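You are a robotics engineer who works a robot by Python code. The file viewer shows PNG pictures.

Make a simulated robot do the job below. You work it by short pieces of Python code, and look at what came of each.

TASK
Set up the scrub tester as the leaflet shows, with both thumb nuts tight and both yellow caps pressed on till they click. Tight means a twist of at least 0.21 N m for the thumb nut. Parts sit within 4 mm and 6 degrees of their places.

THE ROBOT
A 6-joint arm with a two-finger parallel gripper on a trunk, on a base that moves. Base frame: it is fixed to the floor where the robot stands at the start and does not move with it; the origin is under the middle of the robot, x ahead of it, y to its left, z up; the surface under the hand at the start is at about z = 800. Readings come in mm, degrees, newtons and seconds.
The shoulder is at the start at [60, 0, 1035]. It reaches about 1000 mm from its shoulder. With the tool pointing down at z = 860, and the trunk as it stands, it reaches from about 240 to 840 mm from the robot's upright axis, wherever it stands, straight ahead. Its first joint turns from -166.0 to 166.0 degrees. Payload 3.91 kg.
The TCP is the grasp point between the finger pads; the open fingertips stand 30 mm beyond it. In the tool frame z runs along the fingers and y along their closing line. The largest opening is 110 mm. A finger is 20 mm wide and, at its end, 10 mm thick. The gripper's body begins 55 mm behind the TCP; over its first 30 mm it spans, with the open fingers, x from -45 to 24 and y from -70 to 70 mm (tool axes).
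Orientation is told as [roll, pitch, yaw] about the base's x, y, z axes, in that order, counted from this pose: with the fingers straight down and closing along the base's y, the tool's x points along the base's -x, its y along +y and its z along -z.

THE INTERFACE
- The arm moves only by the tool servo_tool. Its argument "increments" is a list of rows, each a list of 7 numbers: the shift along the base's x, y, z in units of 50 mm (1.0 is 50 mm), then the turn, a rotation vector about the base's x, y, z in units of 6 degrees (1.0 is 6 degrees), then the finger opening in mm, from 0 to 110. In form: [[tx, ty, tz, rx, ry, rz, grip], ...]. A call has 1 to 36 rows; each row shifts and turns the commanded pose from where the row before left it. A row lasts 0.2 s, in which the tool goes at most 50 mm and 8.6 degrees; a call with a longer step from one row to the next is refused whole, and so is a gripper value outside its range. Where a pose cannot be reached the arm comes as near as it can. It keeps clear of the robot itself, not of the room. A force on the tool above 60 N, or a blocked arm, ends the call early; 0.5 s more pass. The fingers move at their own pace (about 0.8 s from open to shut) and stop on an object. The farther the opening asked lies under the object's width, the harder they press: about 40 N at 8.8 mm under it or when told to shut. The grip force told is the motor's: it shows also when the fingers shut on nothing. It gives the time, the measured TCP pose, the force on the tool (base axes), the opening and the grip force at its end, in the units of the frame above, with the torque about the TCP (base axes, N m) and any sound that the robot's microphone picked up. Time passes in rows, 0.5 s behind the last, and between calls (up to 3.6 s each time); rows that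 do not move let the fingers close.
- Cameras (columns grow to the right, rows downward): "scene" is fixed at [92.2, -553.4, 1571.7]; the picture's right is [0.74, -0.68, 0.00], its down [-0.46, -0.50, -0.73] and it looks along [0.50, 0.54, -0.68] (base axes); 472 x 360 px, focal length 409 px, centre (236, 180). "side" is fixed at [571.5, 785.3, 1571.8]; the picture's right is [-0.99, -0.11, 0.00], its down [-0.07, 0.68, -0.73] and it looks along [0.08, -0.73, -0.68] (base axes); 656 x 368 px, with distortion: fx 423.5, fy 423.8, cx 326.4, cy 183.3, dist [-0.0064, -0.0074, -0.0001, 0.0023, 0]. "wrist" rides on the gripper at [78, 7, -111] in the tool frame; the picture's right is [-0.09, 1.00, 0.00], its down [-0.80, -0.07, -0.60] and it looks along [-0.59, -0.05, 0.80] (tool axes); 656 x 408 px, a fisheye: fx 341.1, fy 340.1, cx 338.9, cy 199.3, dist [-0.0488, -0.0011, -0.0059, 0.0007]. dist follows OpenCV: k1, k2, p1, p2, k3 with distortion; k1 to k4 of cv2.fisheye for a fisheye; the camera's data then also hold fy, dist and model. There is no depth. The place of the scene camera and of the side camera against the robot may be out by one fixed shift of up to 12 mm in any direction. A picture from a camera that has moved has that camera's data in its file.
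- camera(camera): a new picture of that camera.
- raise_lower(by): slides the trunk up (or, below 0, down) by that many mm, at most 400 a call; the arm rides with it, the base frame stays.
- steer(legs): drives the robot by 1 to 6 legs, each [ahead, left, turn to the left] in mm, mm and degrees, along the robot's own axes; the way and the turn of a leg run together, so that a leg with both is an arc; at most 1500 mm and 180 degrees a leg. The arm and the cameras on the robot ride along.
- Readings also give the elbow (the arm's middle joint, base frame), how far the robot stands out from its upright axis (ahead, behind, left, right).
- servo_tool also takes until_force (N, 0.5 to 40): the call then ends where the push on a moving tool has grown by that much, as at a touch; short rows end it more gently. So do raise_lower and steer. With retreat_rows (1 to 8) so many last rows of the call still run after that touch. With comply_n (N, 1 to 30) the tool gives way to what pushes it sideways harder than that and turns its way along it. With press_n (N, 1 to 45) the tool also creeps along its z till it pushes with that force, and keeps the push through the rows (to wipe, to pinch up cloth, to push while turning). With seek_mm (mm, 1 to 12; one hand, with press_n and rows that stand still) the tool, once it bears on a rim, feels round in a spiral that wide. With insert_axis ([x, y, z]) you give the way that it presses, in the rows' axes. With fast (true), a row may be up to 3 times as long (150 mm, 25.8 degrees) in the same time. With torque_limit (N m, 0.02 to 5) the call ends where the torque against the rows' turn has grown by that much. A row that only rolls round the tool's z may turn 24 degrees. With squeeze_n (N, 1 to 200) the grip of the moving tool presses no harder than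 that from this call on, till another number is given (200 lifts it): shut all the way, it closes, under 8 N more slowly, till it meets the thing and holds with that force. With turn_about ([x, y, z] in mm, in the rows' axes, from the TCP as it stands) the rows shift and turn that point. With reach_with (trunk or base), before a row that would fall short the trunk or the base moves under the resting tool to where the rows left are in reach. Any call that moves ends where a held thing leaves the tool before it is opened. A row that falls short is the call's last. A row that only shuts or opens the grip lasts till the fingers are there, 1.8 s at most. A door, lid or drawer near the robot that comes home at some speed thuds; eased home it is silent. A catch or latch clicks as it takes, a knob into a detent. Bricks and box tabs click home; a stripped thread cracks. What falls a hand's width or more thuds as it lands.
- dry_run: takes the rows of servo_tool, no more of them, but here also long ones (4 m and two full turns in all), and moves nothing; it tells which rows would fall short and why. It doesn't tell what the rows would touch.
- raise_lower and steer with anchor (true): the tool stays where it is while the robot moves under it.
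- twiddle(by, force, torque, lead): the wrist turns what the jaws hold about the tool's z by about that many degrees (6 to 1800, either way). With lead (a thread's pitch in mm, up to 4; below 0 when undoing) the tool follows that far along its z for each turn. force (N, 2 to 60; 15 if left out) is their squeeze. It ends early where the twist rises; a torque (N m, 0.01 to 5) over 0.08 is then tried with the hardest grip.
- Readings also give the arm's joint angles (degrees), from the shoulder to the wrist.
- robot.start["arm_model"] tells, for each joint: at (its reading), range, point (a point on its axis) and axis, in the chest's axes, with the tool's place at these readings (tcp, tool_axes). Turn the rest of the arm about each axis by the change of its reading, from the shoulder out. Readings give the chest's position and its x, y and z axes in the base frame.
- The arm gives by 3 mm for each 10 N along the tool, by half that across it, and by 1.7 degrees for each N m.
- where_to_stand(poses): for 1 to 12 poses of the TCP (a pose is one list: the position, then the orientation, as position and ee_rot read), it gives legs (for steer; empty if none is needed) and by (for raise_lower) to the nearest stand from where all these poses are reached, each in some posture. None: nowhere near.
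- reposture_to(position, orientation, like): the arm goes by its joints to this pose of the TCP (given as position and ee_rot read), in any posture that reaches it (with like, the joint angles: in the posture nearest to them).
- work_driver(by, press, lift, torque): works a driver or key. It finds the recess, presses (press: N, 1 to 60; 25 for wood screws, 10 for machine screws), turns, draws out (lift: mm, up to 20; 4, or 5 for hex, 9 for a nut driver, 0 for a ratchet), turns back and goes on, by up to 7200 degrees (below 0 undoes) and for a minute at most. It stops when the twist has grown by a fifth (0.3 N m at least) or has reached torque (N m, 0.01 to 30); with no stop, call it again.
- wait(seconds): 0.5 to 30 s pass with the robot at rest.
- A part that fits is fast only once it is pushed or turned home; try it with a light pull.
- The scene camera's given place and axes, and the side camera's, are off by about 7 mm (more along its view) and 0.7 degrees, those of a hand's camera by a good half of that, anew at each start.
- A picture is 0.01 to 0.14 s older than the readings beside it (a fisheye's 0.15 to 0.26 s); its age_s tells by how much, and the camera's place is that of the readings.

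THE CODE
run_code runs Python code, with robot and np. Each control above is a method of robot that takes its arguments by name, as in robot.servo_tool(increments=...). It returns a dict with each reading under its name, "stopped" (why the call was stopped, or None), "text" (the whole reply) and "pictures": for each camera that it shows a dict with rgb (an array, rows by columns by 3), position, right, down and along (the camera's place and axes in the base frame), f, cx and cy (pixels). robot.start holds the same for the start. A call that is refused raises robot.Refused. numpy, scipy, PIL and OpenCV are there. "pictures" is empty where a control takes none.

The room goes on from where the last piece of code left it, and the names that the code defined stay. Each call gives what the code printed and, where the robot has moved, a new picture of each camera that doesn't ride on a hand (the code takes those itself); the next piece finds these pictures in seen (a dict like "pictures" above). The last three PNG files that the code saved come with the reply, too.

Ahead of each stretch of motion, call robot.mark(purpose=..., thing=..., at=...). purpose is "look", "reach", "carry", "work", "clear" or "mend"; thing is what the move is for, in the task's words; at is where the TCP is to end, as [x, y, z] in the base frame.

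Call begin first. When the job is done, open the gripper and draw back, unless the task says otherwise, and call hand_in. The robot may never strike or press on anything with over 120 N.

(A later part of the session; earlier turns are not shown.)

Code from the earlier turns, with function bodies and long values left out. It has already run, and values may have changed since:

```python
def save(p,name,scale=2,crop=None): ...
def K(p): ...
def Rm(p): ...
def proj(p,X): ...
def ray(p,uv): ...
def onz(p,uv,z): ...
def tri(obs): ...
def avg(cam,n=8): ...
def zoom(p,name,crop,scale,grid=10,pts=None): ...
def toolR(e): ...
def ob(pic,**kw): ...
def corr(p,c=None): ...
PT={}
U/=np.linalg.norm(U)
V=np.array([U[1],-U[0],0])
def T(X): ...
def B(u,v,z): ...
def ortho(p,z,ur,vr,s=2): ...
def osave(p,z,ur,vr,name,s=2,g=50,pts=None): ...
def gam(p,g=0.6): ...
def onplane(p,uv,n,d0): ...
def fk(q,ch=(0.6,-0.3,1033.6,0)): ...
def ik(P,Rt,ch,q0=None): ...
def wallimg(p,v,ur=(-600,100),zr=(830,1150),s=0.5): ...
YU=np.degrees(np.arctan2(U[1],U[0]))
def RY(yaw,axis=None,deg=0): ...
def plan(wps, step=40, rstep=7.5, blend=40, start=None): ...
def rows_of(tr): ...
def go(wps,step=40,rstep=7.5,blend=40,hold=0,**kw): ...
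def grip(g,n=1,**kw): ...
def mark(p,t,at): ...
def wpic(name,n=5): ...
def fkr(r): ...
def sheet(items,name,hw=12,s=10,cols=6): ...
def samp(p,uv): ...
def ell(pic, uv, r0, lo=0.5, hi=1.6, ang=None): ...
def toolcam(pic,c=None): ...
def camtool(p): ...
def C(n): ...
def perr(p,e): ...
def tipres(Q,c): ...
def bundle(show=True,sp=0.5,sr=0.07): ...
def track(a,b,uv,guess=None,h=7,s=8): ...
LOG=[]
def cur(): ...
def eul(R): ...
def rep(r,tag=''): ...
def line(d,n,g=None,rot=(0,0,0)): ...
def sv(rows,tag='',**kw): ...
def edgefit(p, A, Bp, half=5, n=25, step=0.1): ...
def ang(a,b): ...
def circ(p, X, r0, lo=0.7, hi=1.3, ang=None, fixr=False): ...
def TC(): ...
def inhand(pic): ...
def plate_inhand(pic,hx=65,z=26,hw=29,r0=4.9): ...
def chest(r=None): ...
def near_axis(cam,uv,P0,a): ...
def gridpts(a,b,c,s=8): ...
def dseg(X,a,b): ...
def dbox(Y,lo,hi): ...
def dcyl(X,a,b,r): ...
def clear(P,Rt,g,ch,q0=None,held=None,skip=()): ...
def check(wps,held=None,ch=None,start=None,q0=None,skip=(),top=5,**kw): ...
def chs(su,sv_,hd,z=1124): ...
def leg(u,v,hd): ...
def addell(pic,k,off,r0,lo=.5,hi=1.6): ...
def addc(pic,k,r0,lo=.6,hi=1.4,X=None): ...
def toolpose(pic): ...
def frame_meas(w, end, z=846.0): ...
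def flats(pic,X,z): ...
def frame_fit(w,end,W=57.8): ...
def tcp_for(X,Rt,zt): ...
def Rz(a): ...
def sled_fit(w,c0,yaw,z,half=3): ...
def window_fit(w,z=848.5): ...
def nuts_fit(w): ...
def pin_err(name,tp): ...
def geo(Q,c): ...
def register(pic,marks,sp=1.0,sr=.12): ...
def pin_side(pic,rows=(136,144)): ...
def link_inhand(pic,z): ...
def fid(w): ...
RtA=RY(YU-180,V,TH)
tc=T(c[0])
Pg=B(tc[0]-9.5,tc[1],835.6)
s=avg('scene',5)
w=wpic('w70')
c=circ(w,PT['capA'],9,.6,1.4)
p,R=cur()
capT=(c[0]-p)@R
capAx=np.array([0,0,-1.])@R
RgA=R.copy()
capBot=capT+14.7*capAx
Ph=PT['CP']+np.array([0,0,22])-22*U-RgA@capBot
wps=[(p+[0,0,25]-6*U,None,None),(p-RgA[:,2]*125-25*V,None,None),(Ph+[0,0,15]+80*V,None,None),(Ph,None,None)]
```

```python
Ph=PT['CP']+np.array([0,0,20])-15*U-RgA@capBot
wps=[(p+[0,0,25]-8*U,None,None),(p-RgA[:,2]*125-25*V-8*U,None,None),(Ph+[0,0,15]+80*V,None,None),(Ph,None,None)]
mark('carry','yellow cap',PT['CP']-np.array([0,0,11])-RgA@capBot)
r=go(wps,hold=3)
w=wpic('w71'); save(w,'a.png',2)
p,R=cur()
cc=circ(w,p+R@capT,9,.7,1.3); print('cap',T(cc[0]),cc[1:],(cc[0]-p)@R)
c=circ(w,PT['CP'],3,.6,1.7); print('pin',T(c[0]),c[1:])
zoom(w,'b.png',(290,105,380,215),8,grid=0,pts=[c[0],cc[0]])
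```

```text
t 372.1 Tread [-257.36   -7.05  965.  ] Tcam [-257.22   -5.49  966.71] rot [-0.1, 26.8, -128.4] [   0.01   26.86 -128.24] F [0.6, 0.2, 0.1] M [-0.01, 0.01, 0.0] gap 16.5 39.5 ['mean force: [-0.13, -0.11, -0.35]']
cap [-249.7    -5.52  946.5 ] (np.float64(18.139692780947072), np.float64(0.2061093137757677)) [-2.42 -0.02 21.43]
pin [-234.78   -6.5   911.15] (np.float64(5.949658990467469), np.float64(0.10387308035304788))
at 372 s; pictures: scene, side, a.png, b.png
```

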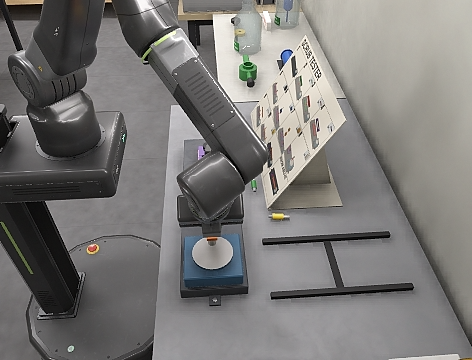

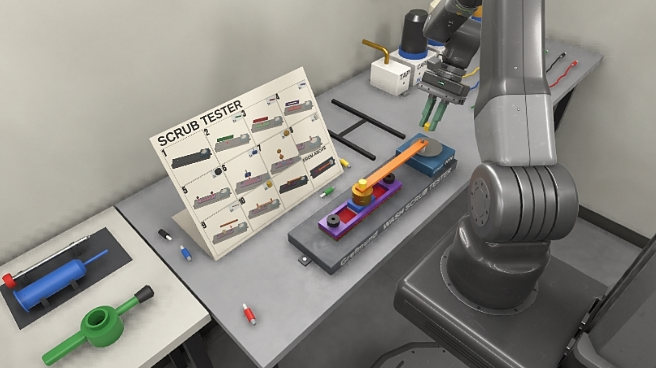

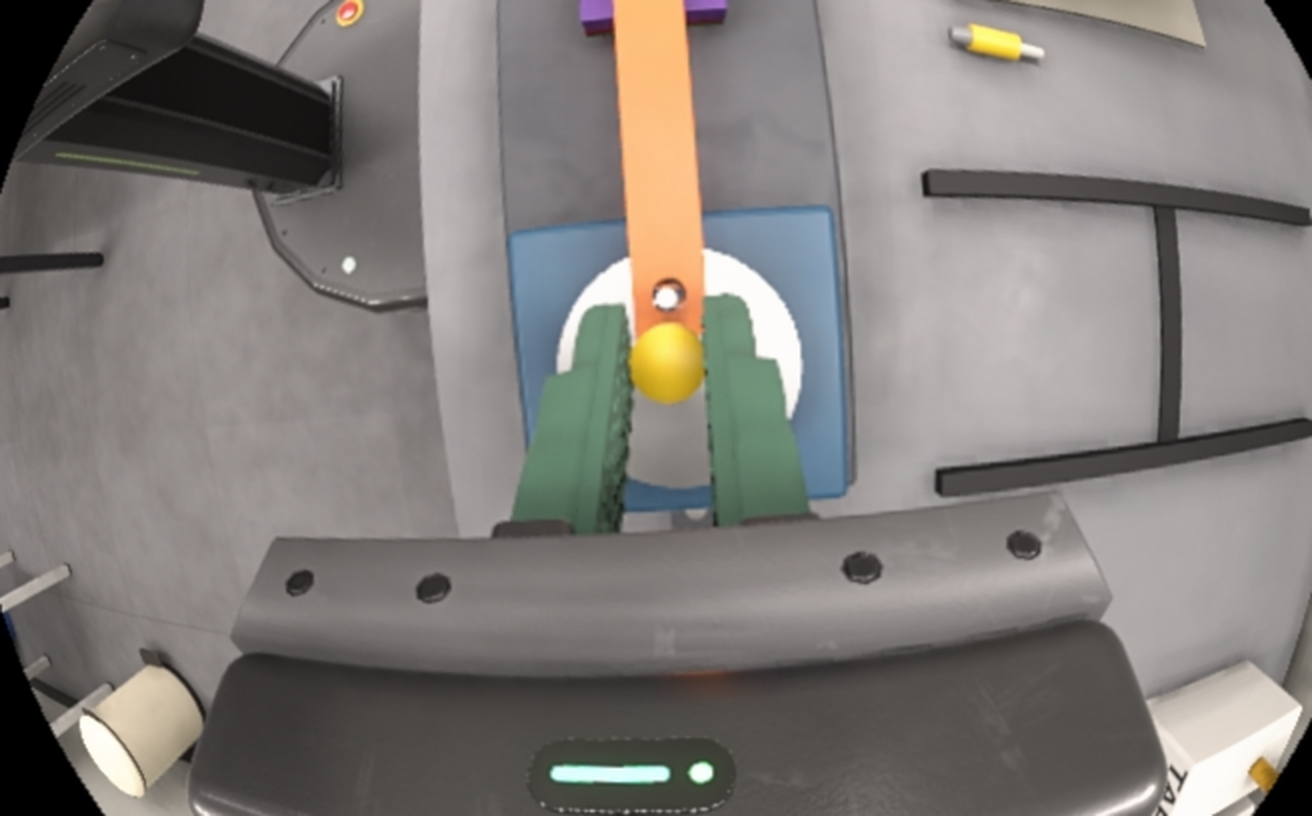

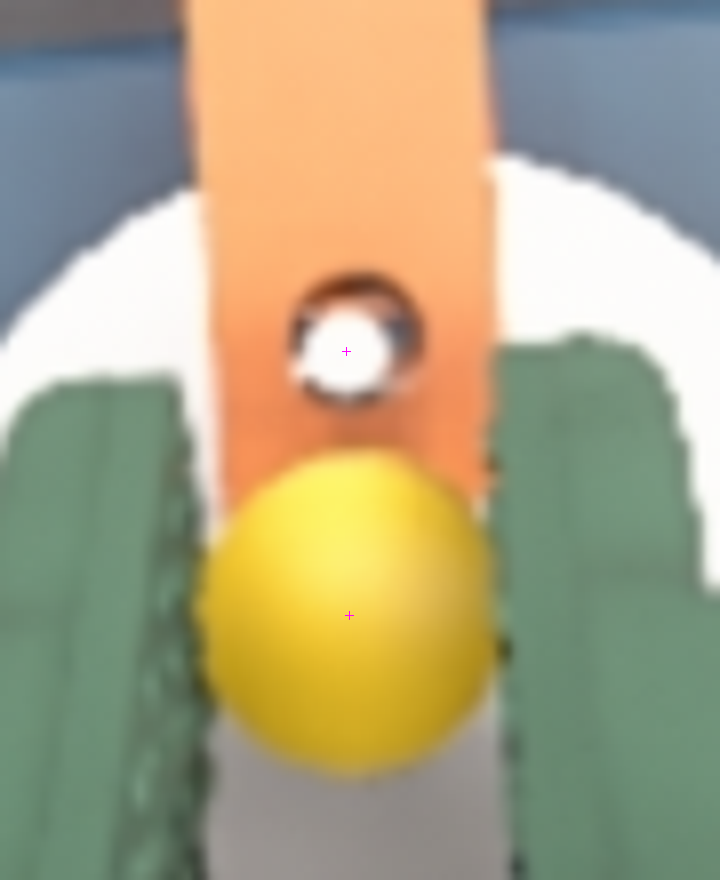

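```python
print(T(PT['TC']) if 'TC' in PT else '')
def fid2(w):
    ang=np.r_[np.arange(YU+25,YU+95,3),np.arange(YU-95,YU-25,3)]
    d=circ(w,B(-262,-5,871),42,.85,1.15,ang=ang,fixr=False)
    l1=edgefit(w,B(-215,-17.5,897.5),B(-170,-17.5,897.5),3); l2=edgefit(w,B(-215,5,897.5),B(-170,5,897.5),3)
    m1=edgefit(w,B(-208,-55,865),B(-208,-25,865),5); m2=edgefit(w,B(-208,15,865),B(-208,45,865),5)
    print('disc',T(d[0]),np.round(d[1:],2)); 
    for n,e in (('l1',l1),('l2',l2),('m1',m1),('m2',m2)): print('  ',n,T(e[0]),T(e[1]),round(e[2],2))
fid2(w)
capT=(cc[0]-p)@R; capBot=capT+14.7*capAx
d=c[0]+np.array([0,0,3.2])-(p+R@capBot)-0.5*U+0.3*V
r=sv(line(d*np.array([1,1,.6]),2)+line(d*np.array([0,0,.4]),2)+line([0,0,0],2))
w=wpic('w72'); save(w,'a.png',2); fid2(w)
p,R=cur(); print(T(p+R@capBot))
```

```text
[ 407.92 -125.43  799.53]
disc [-259.97   -6.53  871.  ] [84.87  0.14]
   l1 [-215.    -17.49  897.5 ] [-170.    -17.15  897.5 ] 0.14
   l2 [-215.     4.9  897.5] [-170.      5.17  897.5 ] 0.15
   m1 [-207.47  -55.    865.  ] [-207.36  -25.    865.  ] 0.41
   m2 [-207.3   15.   865. ] [-206.85   45.    865.  ] 1.11
 t 373.4 Tread [-245.47   -7.03  947.  ] Tcam [-244.2    -6.49  948.54] rot [-0.1, 26.8, -128.4] [  -0.13   26.82 -128.39] F [0.1, 0.7, 0.1] M [-0.02, -0.02, 0.0] gap 16.5 40.2 ['mean force: [0.05, 0.05, -0.04]']
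disc [-260.4   -7.   871. ] [84.52  0.32]
   l1 [-215.   -17.8  897.5] [-170.    -17.31  897.5 ] 0.11
   l2 [-215.     4.6  897.5] [-170.     5.   897.5] 0.14
   m1 [-207.58  -55.    865.  ] [-207.64  -25.    865.  ] 0.21
   m2 [-205.9   15.   865. ] [-207.61   45.    865.  ] 0.93
[-236.68   -6.53  913.63]
at 373 s; pictures: scene, side, a.png
```

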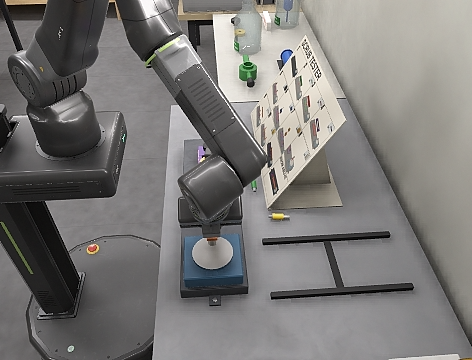

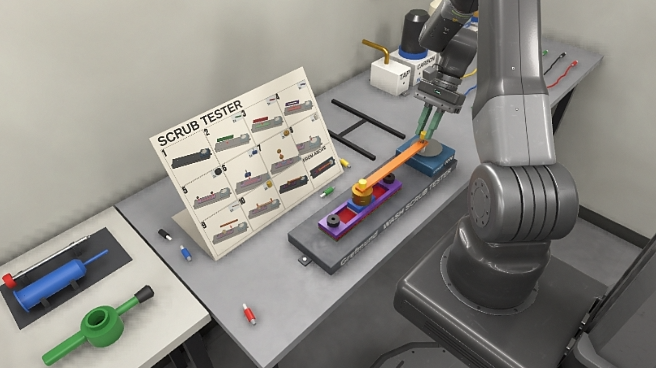

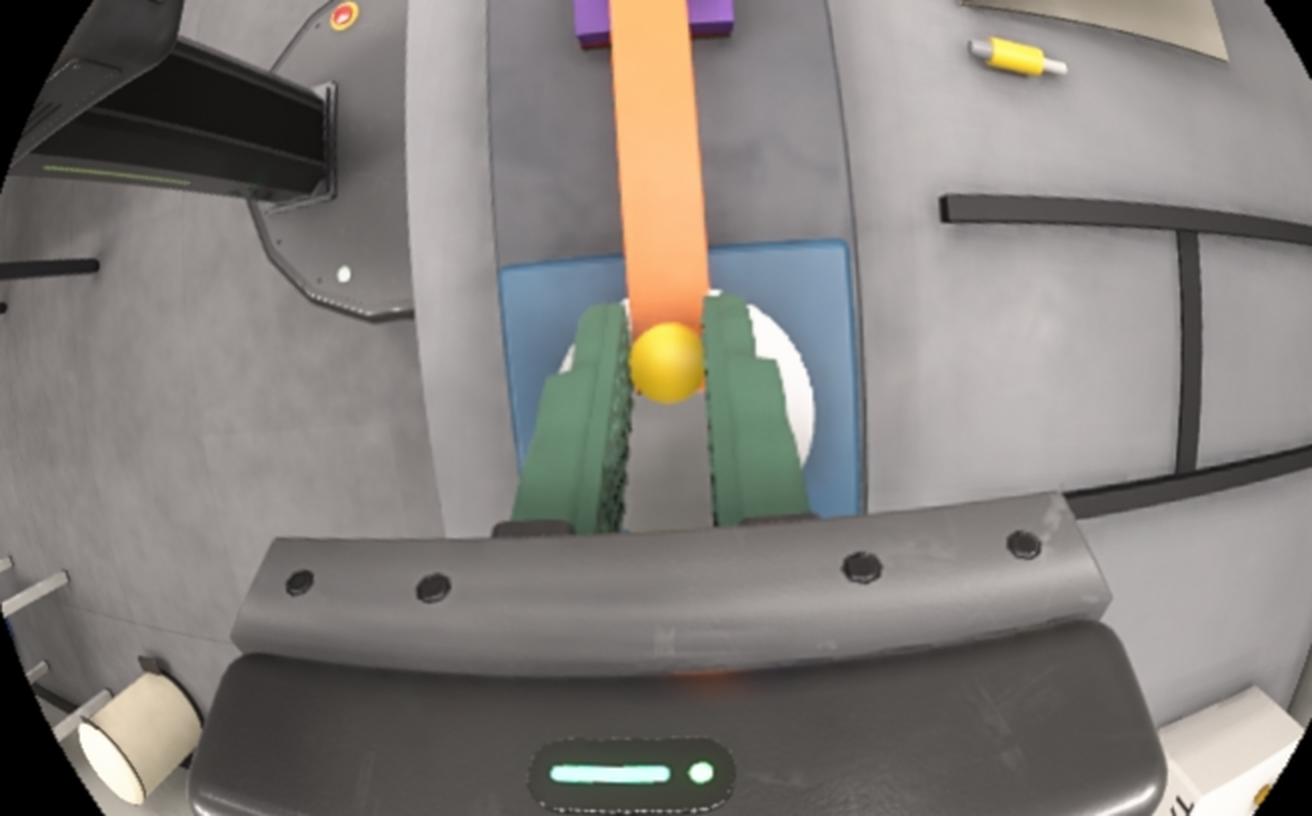

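```python
r=sv(line(1.3*U-0.2*V+np.array([0,0,-0.7]),1)+line([0,0,0],2))
w=wpic('w73'); fid2(w)
p,R=cur(); cb=T(p+R@capBot)
l1=edgefit(w,B(-215,-17.5,897.5),B(-170,-17.5,897.5),3); l2=edgefit(w,B(-215,5,897.5),B(-170,5,897.5),3)
m1=edgefit(w,B(-208,-55,865),B(-208,-25,865),5)
pu=-234.78+((T(m1[0])[0]+T(m1[1])[0])/2+207.41); pv=-6.5+((T(l1[0])[1]+T(l2[0])[1])/2+6.3)
err=np.array([pu-cb[0],pv-cb[1]]); print(cb,pu,pv,err)
if np.linalg.norm(err)<0.9:
    mark('work','yellow cap',p-np.array([0,0,13]))
    r=sv(line(.5*(err[0]*U+err[1]*V)+np.array([0,0,-1.4]),1)+line([0,0,-15.4],11),until_force=8)
    w=wpic('w74'); p,R=cur(); print(T(p+R@capBot)); fid2(w)
save(w,'a.png',2)
s=avg('side',5); zoom(s,'b.png',(395,105,455,165),14,grid=0)
```

```text
t 374.1 Tread [-241.78   -7.52  945.8 ] Tcam [-243.34   -6.65  948.53] rot [-0.1, 26.8, -128.4] [  -0.09   26.84 -128.34] F [-0.5, 1.4, -0.5] M [-0.03, -0.01, 0.0] gap 16.5 40.4 ['mean force: [0.39, -0.49, -0.22]']
disc [-262.58   -9.22  871.  ] [89.98  0.4 ]
   l1 [-215.    -18.01  897.5 ] [-170.    -17.49  897.5 ] 0.13
   l2 [-215.      4.47  897.5 ] [-170.      4.81  897.5 ] 0.15
   m1 [-208.07  -55.    865.  ] [-208.02  -25.    865.  ] 0.29
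   m2 [-208.41   15.    865.  ] [-205.24   45.    865.  ] 0.62
[-235.82   -6.66  913.62] -235.41709543568464 -6.968769230769246 [ 0.4  -0.31]
 t 376.9 Tread [-243.58   -7.38  935.8 ] Tcam [-242.34   -7.46  936.02] rot [-0.1, 26.8, -128.4] [  -0.05   26.86 -128.35] F [0.2, -0.7, 0.4] M [-0.04, -0.01, 0.0] gap 17.1 40.4 ["stopped in row 11: the force on the tool changed by as much as was asked; the commanded pose now lies on the row's line, as far along as the tool got"]
[-234.81   -7.45  901.11]
disc [-260.88   -8.49  871.  ] [87.48  0.24]
   l1 [-215.    -17.63  897.5 ] [-170.    -17.47  897.5 ] 0.14
   l2 [-215.      4.36  897.5 ] [-170.      4.81  897.5 ] 0.13
   m1 [-207.22  -55.    865.  ] [-207.2  -25.   865. ] 0.15
   m2 [-206.13   15.    865.  ] [-205.84   45.    865.  ] 0.33
at 377 s; pictures: scene, side, a.png, b.png
```

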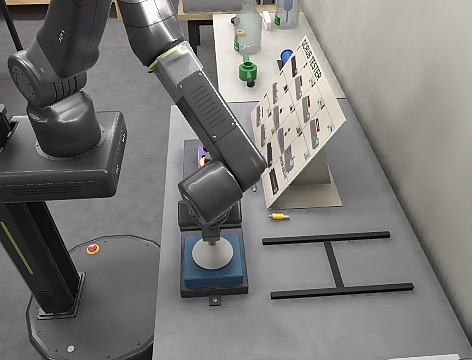

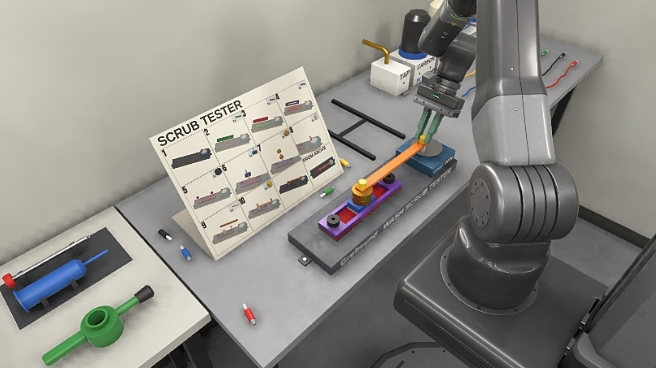

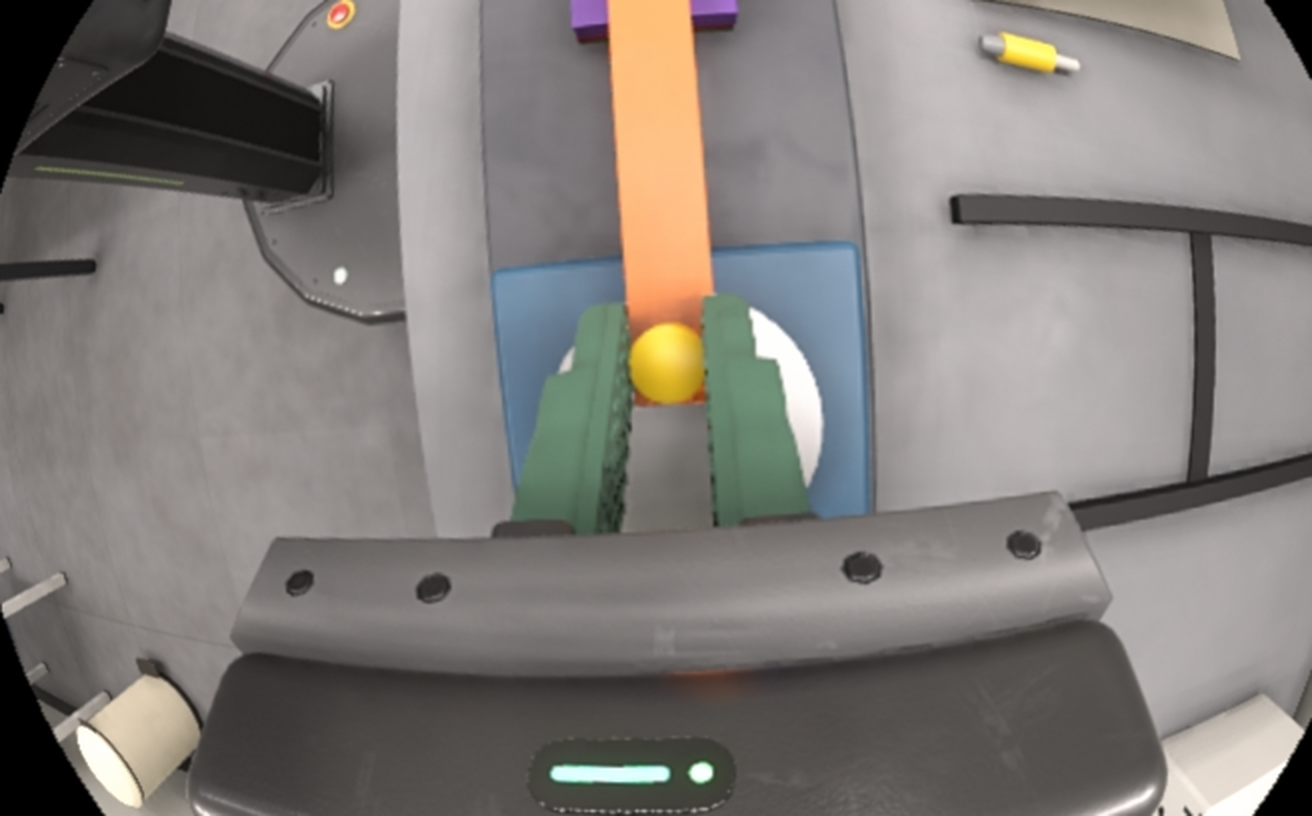

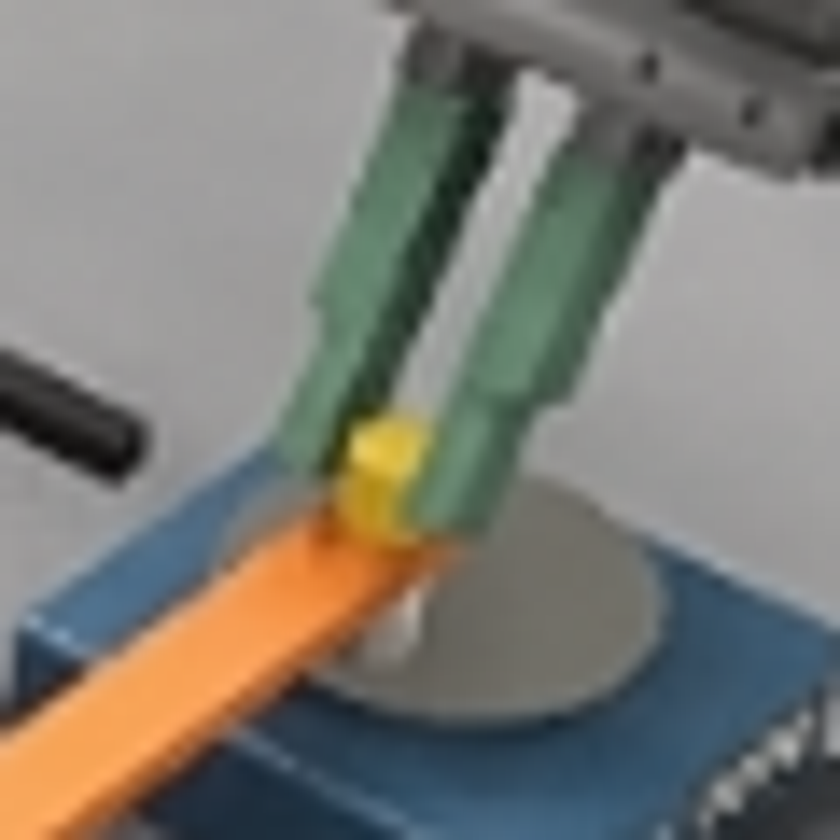

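```python
r=sv(line([0,0,-7.2],6),until_force=15)
r=rep(robot.wait(seconds=0.5))
w=wpic('w75'); p,R=cur(); print(T(p+R@capBot))
cc=circ(w,p+R@capT,9,.7,1.3); print('cap',T(cc[0]),cc[1:],(cc[0]-p)@R)
save(w,'a.png',2)
s=avg('side',5); zoom(s,'b.png',(395,105,455,165),14,grid=0)
```

```text
t 378.9 Tread [-242.99   -6.95  933.5 ] Tcam [-243.02   -6.82  935.1 ] rot [-0.2, 26.9, -128.4] [  -0.14   26.95 -128.37] F [0.8, -0.8, 3.0] M [0.06, 0.04, 0.0] gap 17.1 40.4 ['heard: snap', "stopped in row 6: the force on the tool changed by as much as was asked; the commanded pose now lies on the row's line, as far along as the tool got"]
 t 379.4 Tread [-242.99   -6.95  933.5 ] Tcam [-243.1    -6.78  935.1 ] rot [-0.2, 26.9, -128.4] [  -0.15   26.94 -128.37] F [0.0, -1.0, 2.2] M [0.05, 0.02, 0.05] gap 17.1 39.7 ['mean force: [0.48, -1.03, 2.73]']
[-235.51   -6.83  900.2 ]
cap [-235.74   -6.7   914.9 ] (np.float64(18.38049306163474), np.float64(0.18608846195946782)) [-2.59  0.14 21.34]
at 379 s; pictures: scene, side, a.png, b.png
```

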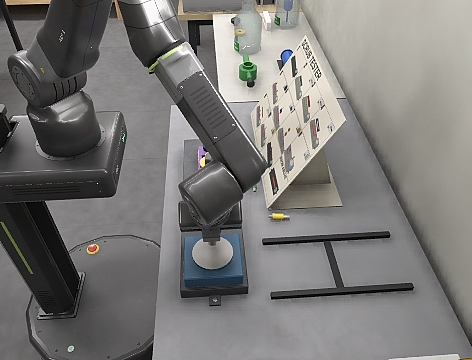

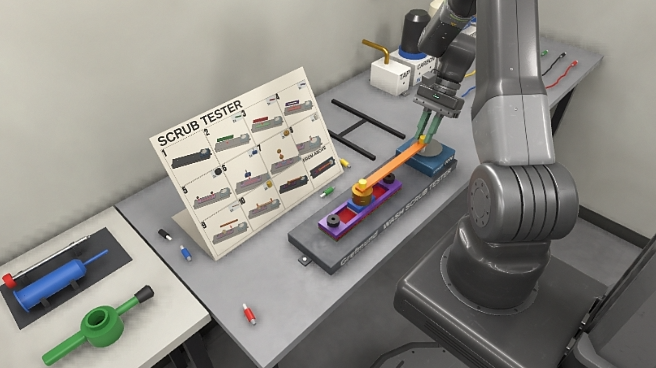

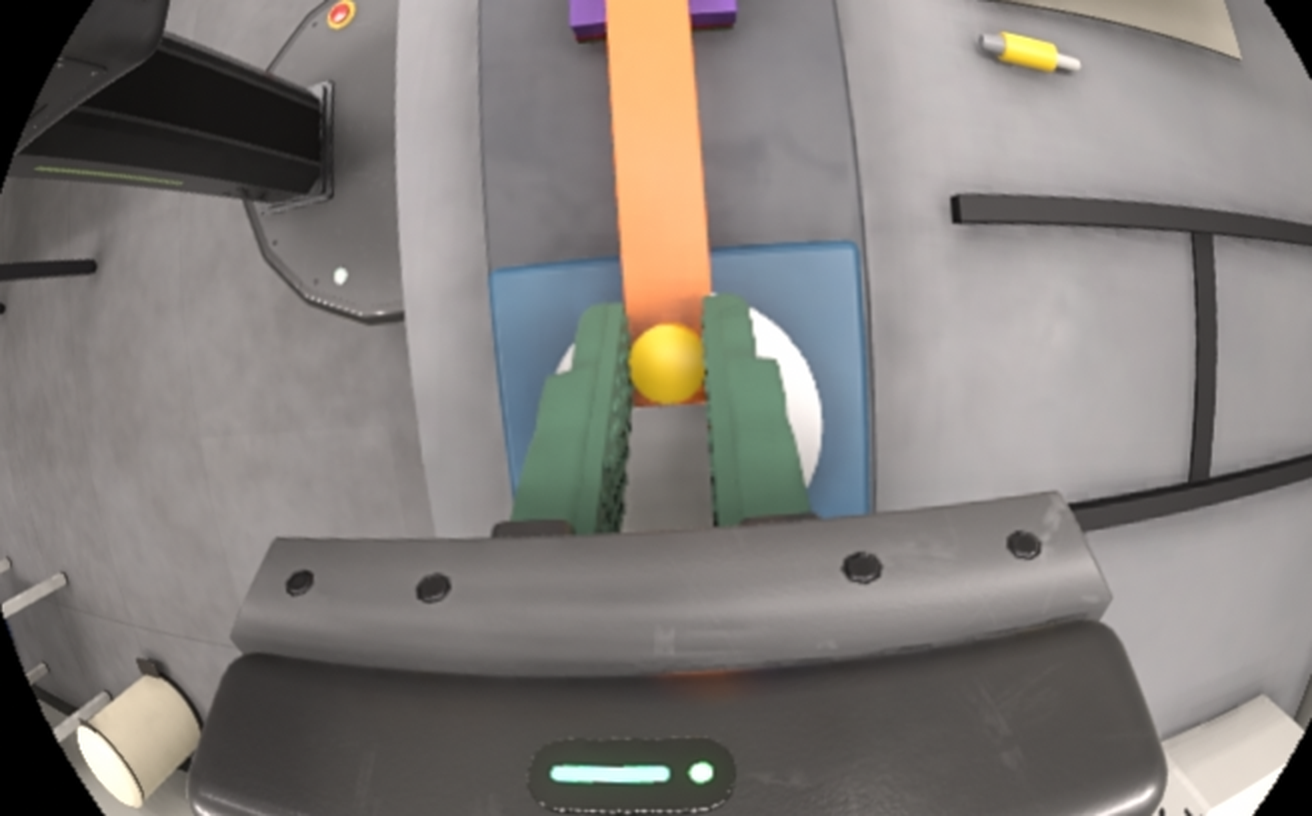

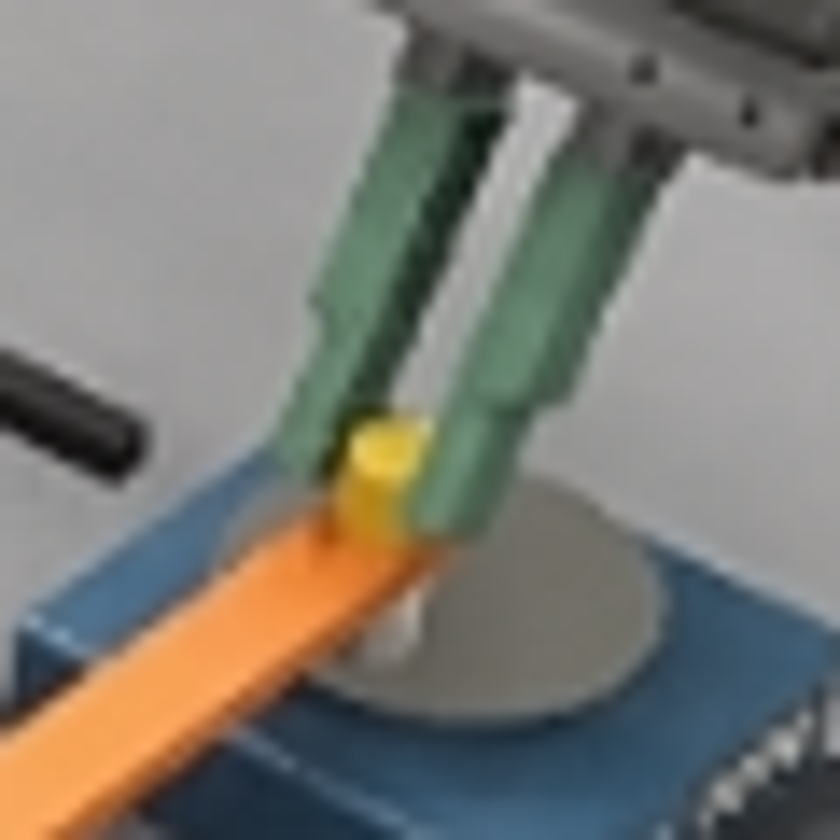

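```python
r=sv(line([0,0,1.5],3)+line([0,0,0],3))
p,R=cur(); print(T(p+R@capBot))
```

```text
t 380.6 Tread [-242.85   -6.94  933.5 ] Tcam [-243.4    -7.51  934.54] rot [-0.2, 26.7, -128.4] [  -0.28   26.58 -128.5 ] F [-2.6, -3.1, -4.1] M [-0.03, 0.07, -0.03] gap 17.1 39.4 ['mean force: [-2.4, -3.35, -4.01]']
[-236.03   -7.61  899.6 ]
at 381 s; pictures: scene, side
```

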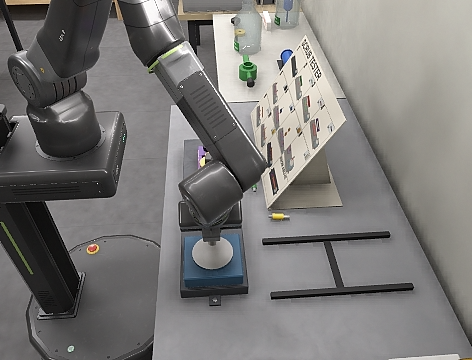

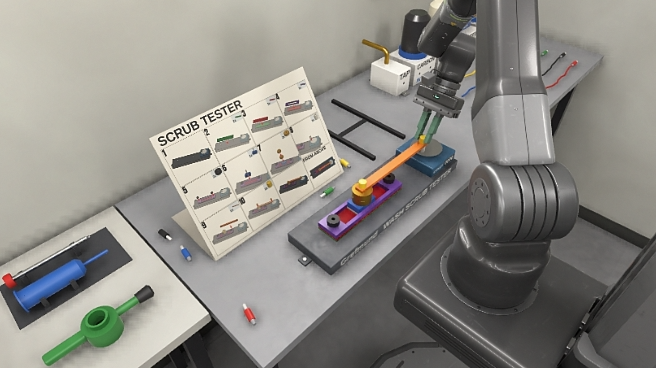

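```python
p,R=cur(); Pe=B(-190,-10,1140)
wps=[(p+[0,0,50],None,45),(Pe,None,70)]
check(wps,top=6)
mark('clear','yellow cap',Pe)
grip(36)
r=go(wps,hold=3)
w=wpic('w76'); save(w,'a.png',2)
s=avg('side',7); zoom(s,'b.png',(280,115,470,285),6,grid=0)
zoom(s,'c.png',(145,65,350,265),6,grid=0)
```

```text
n 14 ikerr 0.0 q end [38. 28.  0. 84. 21. 86. 48.] qmin [38. 28.  0. 84. 20. 65. 35.] qmax [42. 52.  0. 85. 21. 86. 48.]
   [(('crank', 'fing'), (-5, 0)), (('link', 'fing'), (5, 0)), (('motor', 'fing'), (39, 0)), (('crank', 'body'), (78, 0)), (('link', 'body'), (85, 0)), (('crank', 'box'), (98, 0))]
grip t 382.2 Tread [-242.63   -6.98  933.8 ] Tcam [-241.94   -7.49  936.96] rot [-0.4, 26.8, -128.5] [  -0.29   26.81 -128.48] F [-1.1, -0.8, -0.1] M [0.0, -0.02, 0.0] gap 36.2 0.0 ['mean force: [-0.32, -0.79, -0.59]']
 t 384.3 Tread [-189.41   -8.59 1140.  ] Tcam [-190.36   -9.26 1140.23] rot [0.1, 26.8, -128.5] [   0.04   26.79 -128.62] F [-0.2, -0.3, -0.5] M [0.0, 0.02, -0.02] gap 70.3 0.1 ['mean force: [0.35, 0.12, 0.07]']
at 384 s; pictures: scene, side, a.png, b.png, c.png
```

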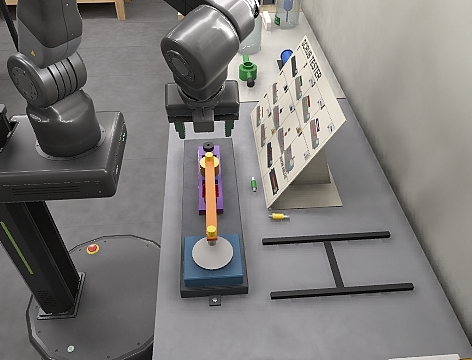

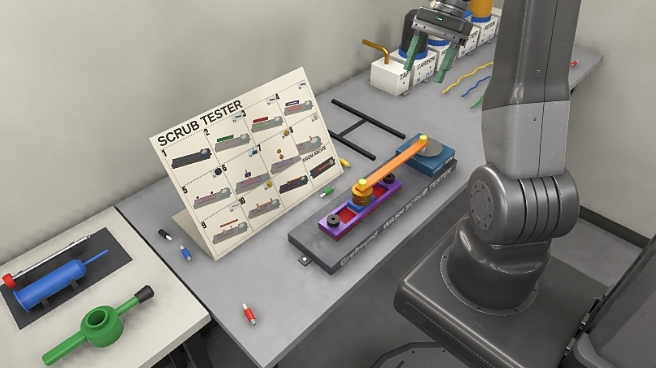

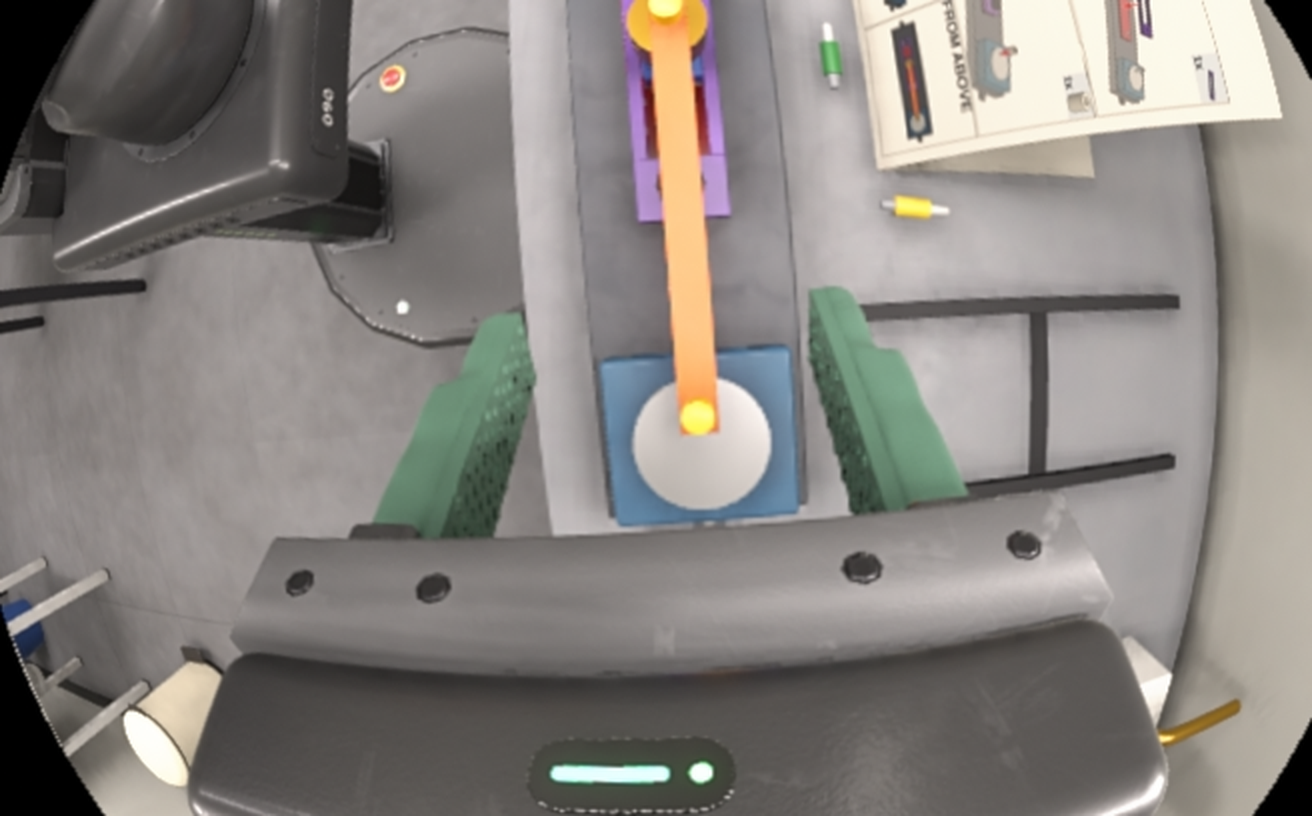

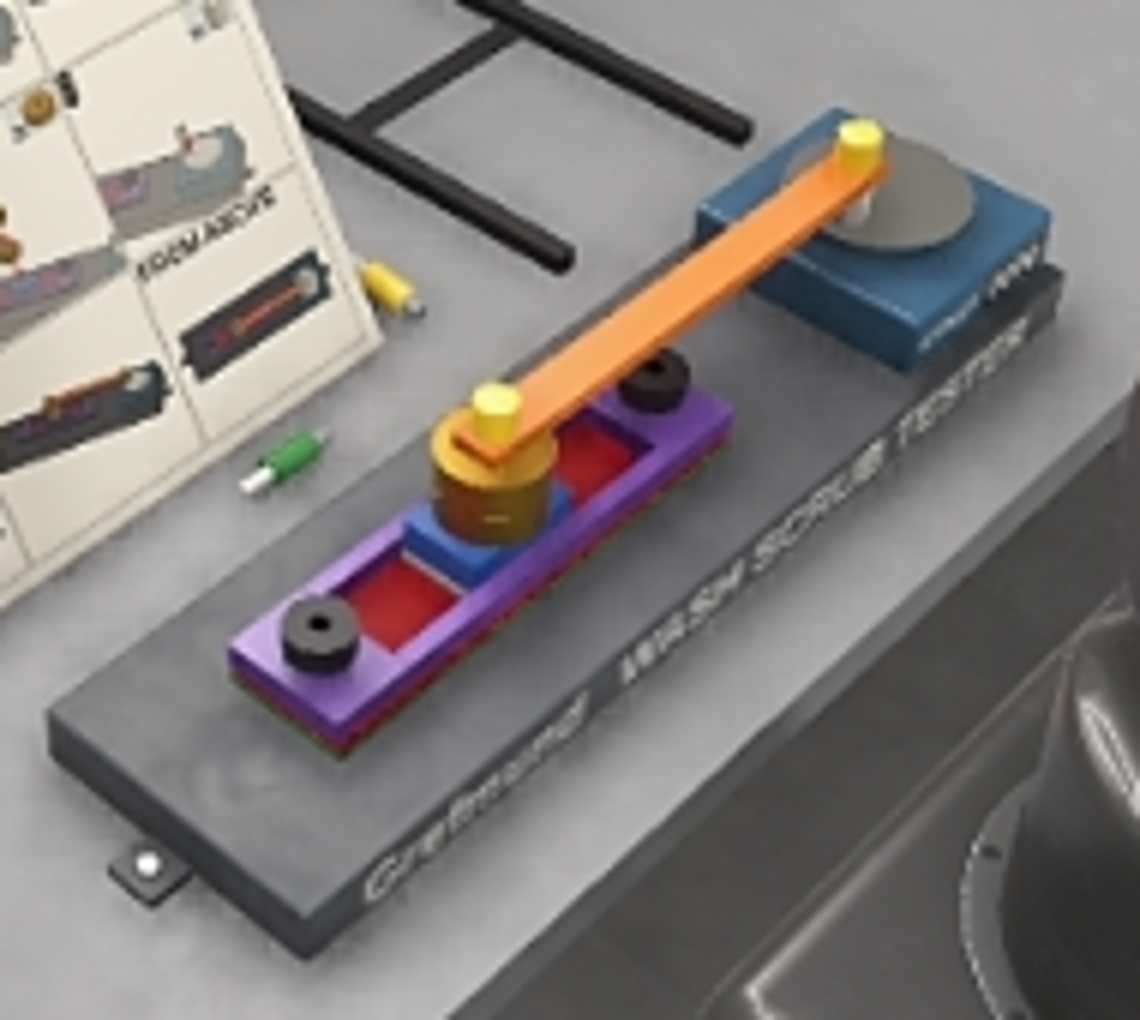

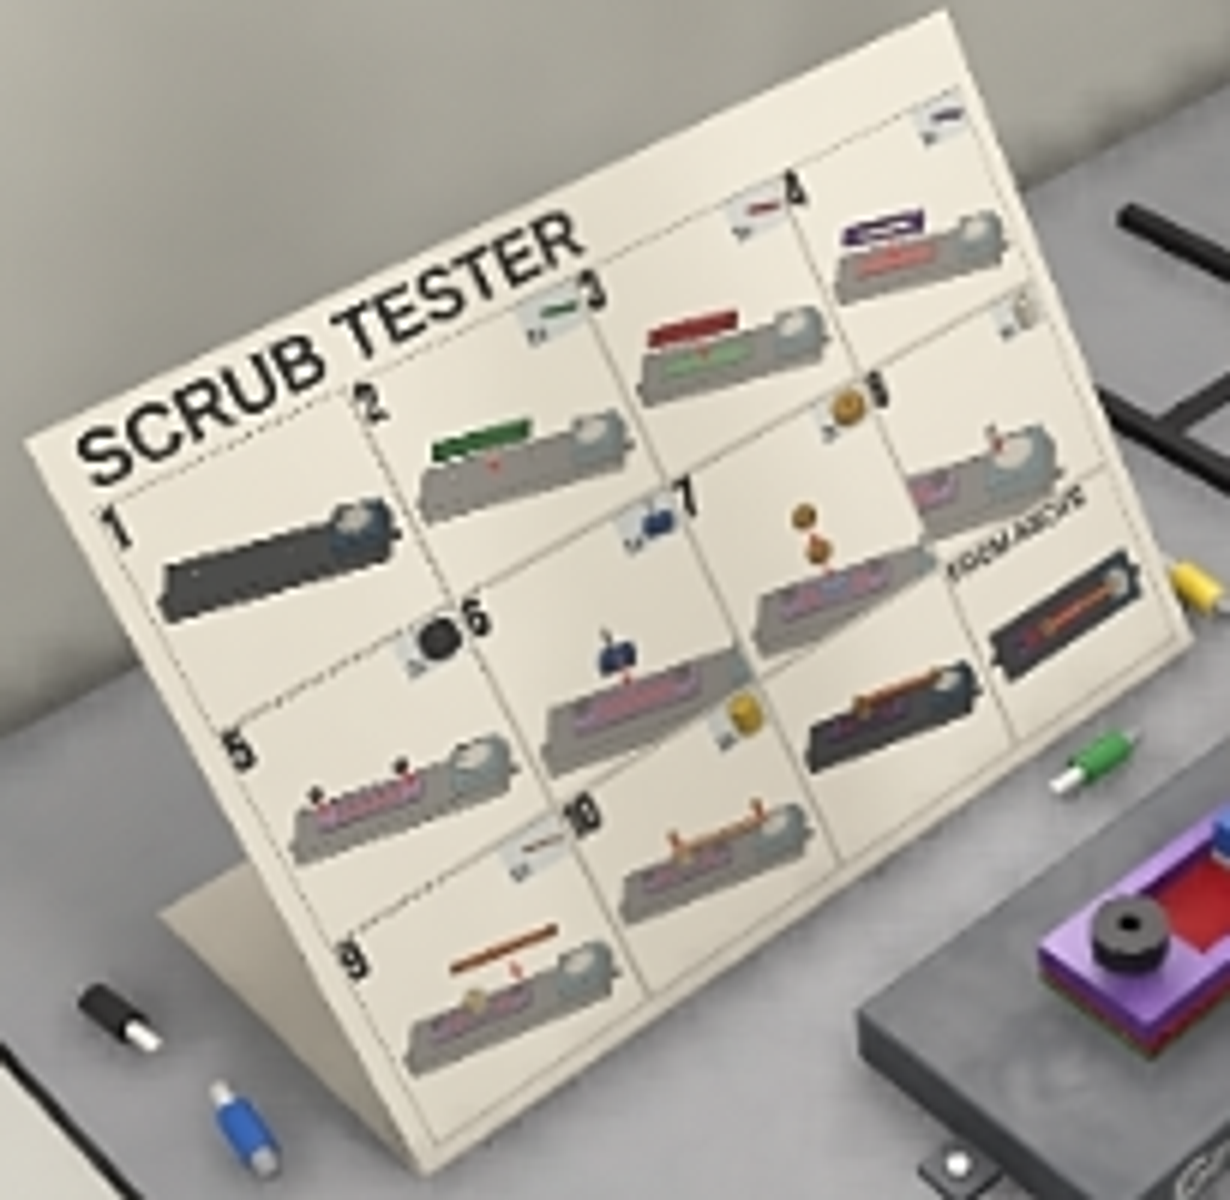

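```python
for cam,fn in (('side','a.png'),('scene','b.png')):
    a=np.asarray(robot.start['pictures'][cam]['rgb']).astype(float); b=np.asarray(avg(cam,5)['rgb']).astype(float)
    save(np.concatenate([a,b],0 if cam=='side' else 1),fn,1.7)
w=C('w76')
for n,X in (('capA',B(-235.5,-6.5,914.5)),):
    c=circ(w,X,9,.6,1.4); print(n,T(c[0]),c[1:])
zoom(avg('scene',7),'c.png',(170,130,260,280),7,grid=0)
```

```text
capA [-235.62   -8.43  914.5 ] (np.float64(18.461073682801512), np.float64(0.21314977199421214))
at 384 s; pictures: a.png, b.png, c.png
```

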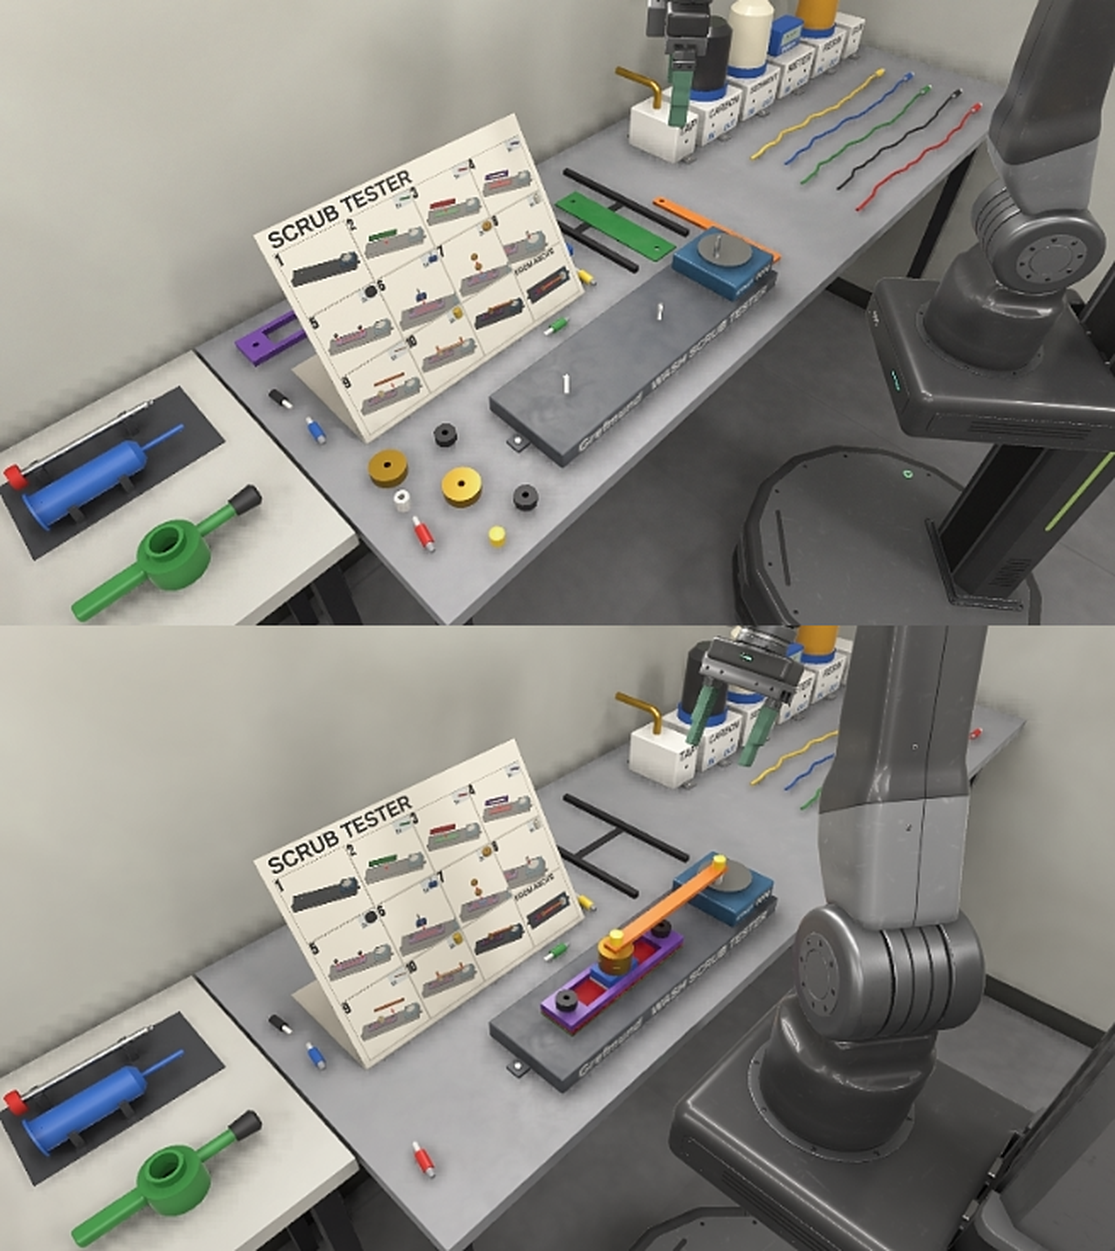

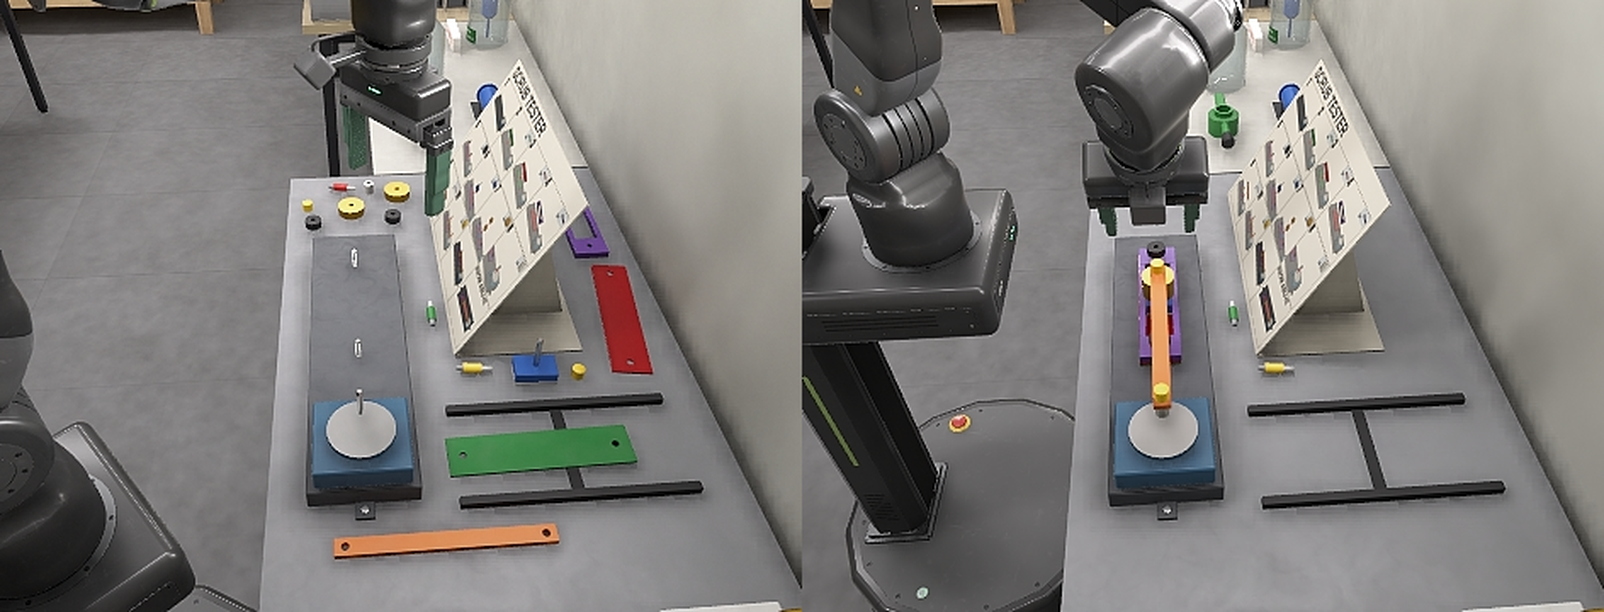

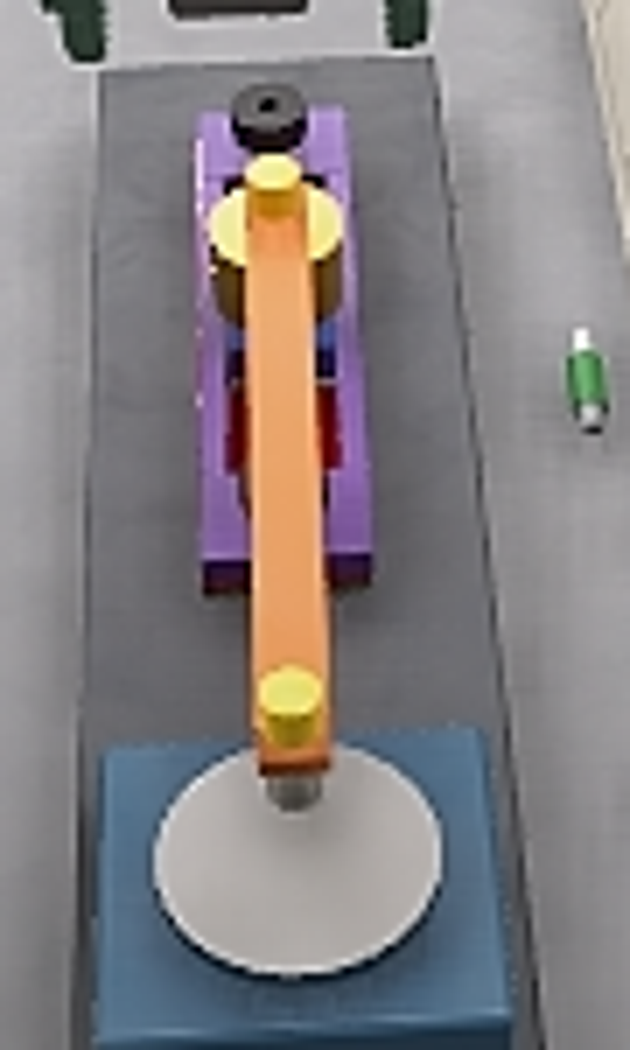

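Request:
hand_in()

```text
Handed in.
```

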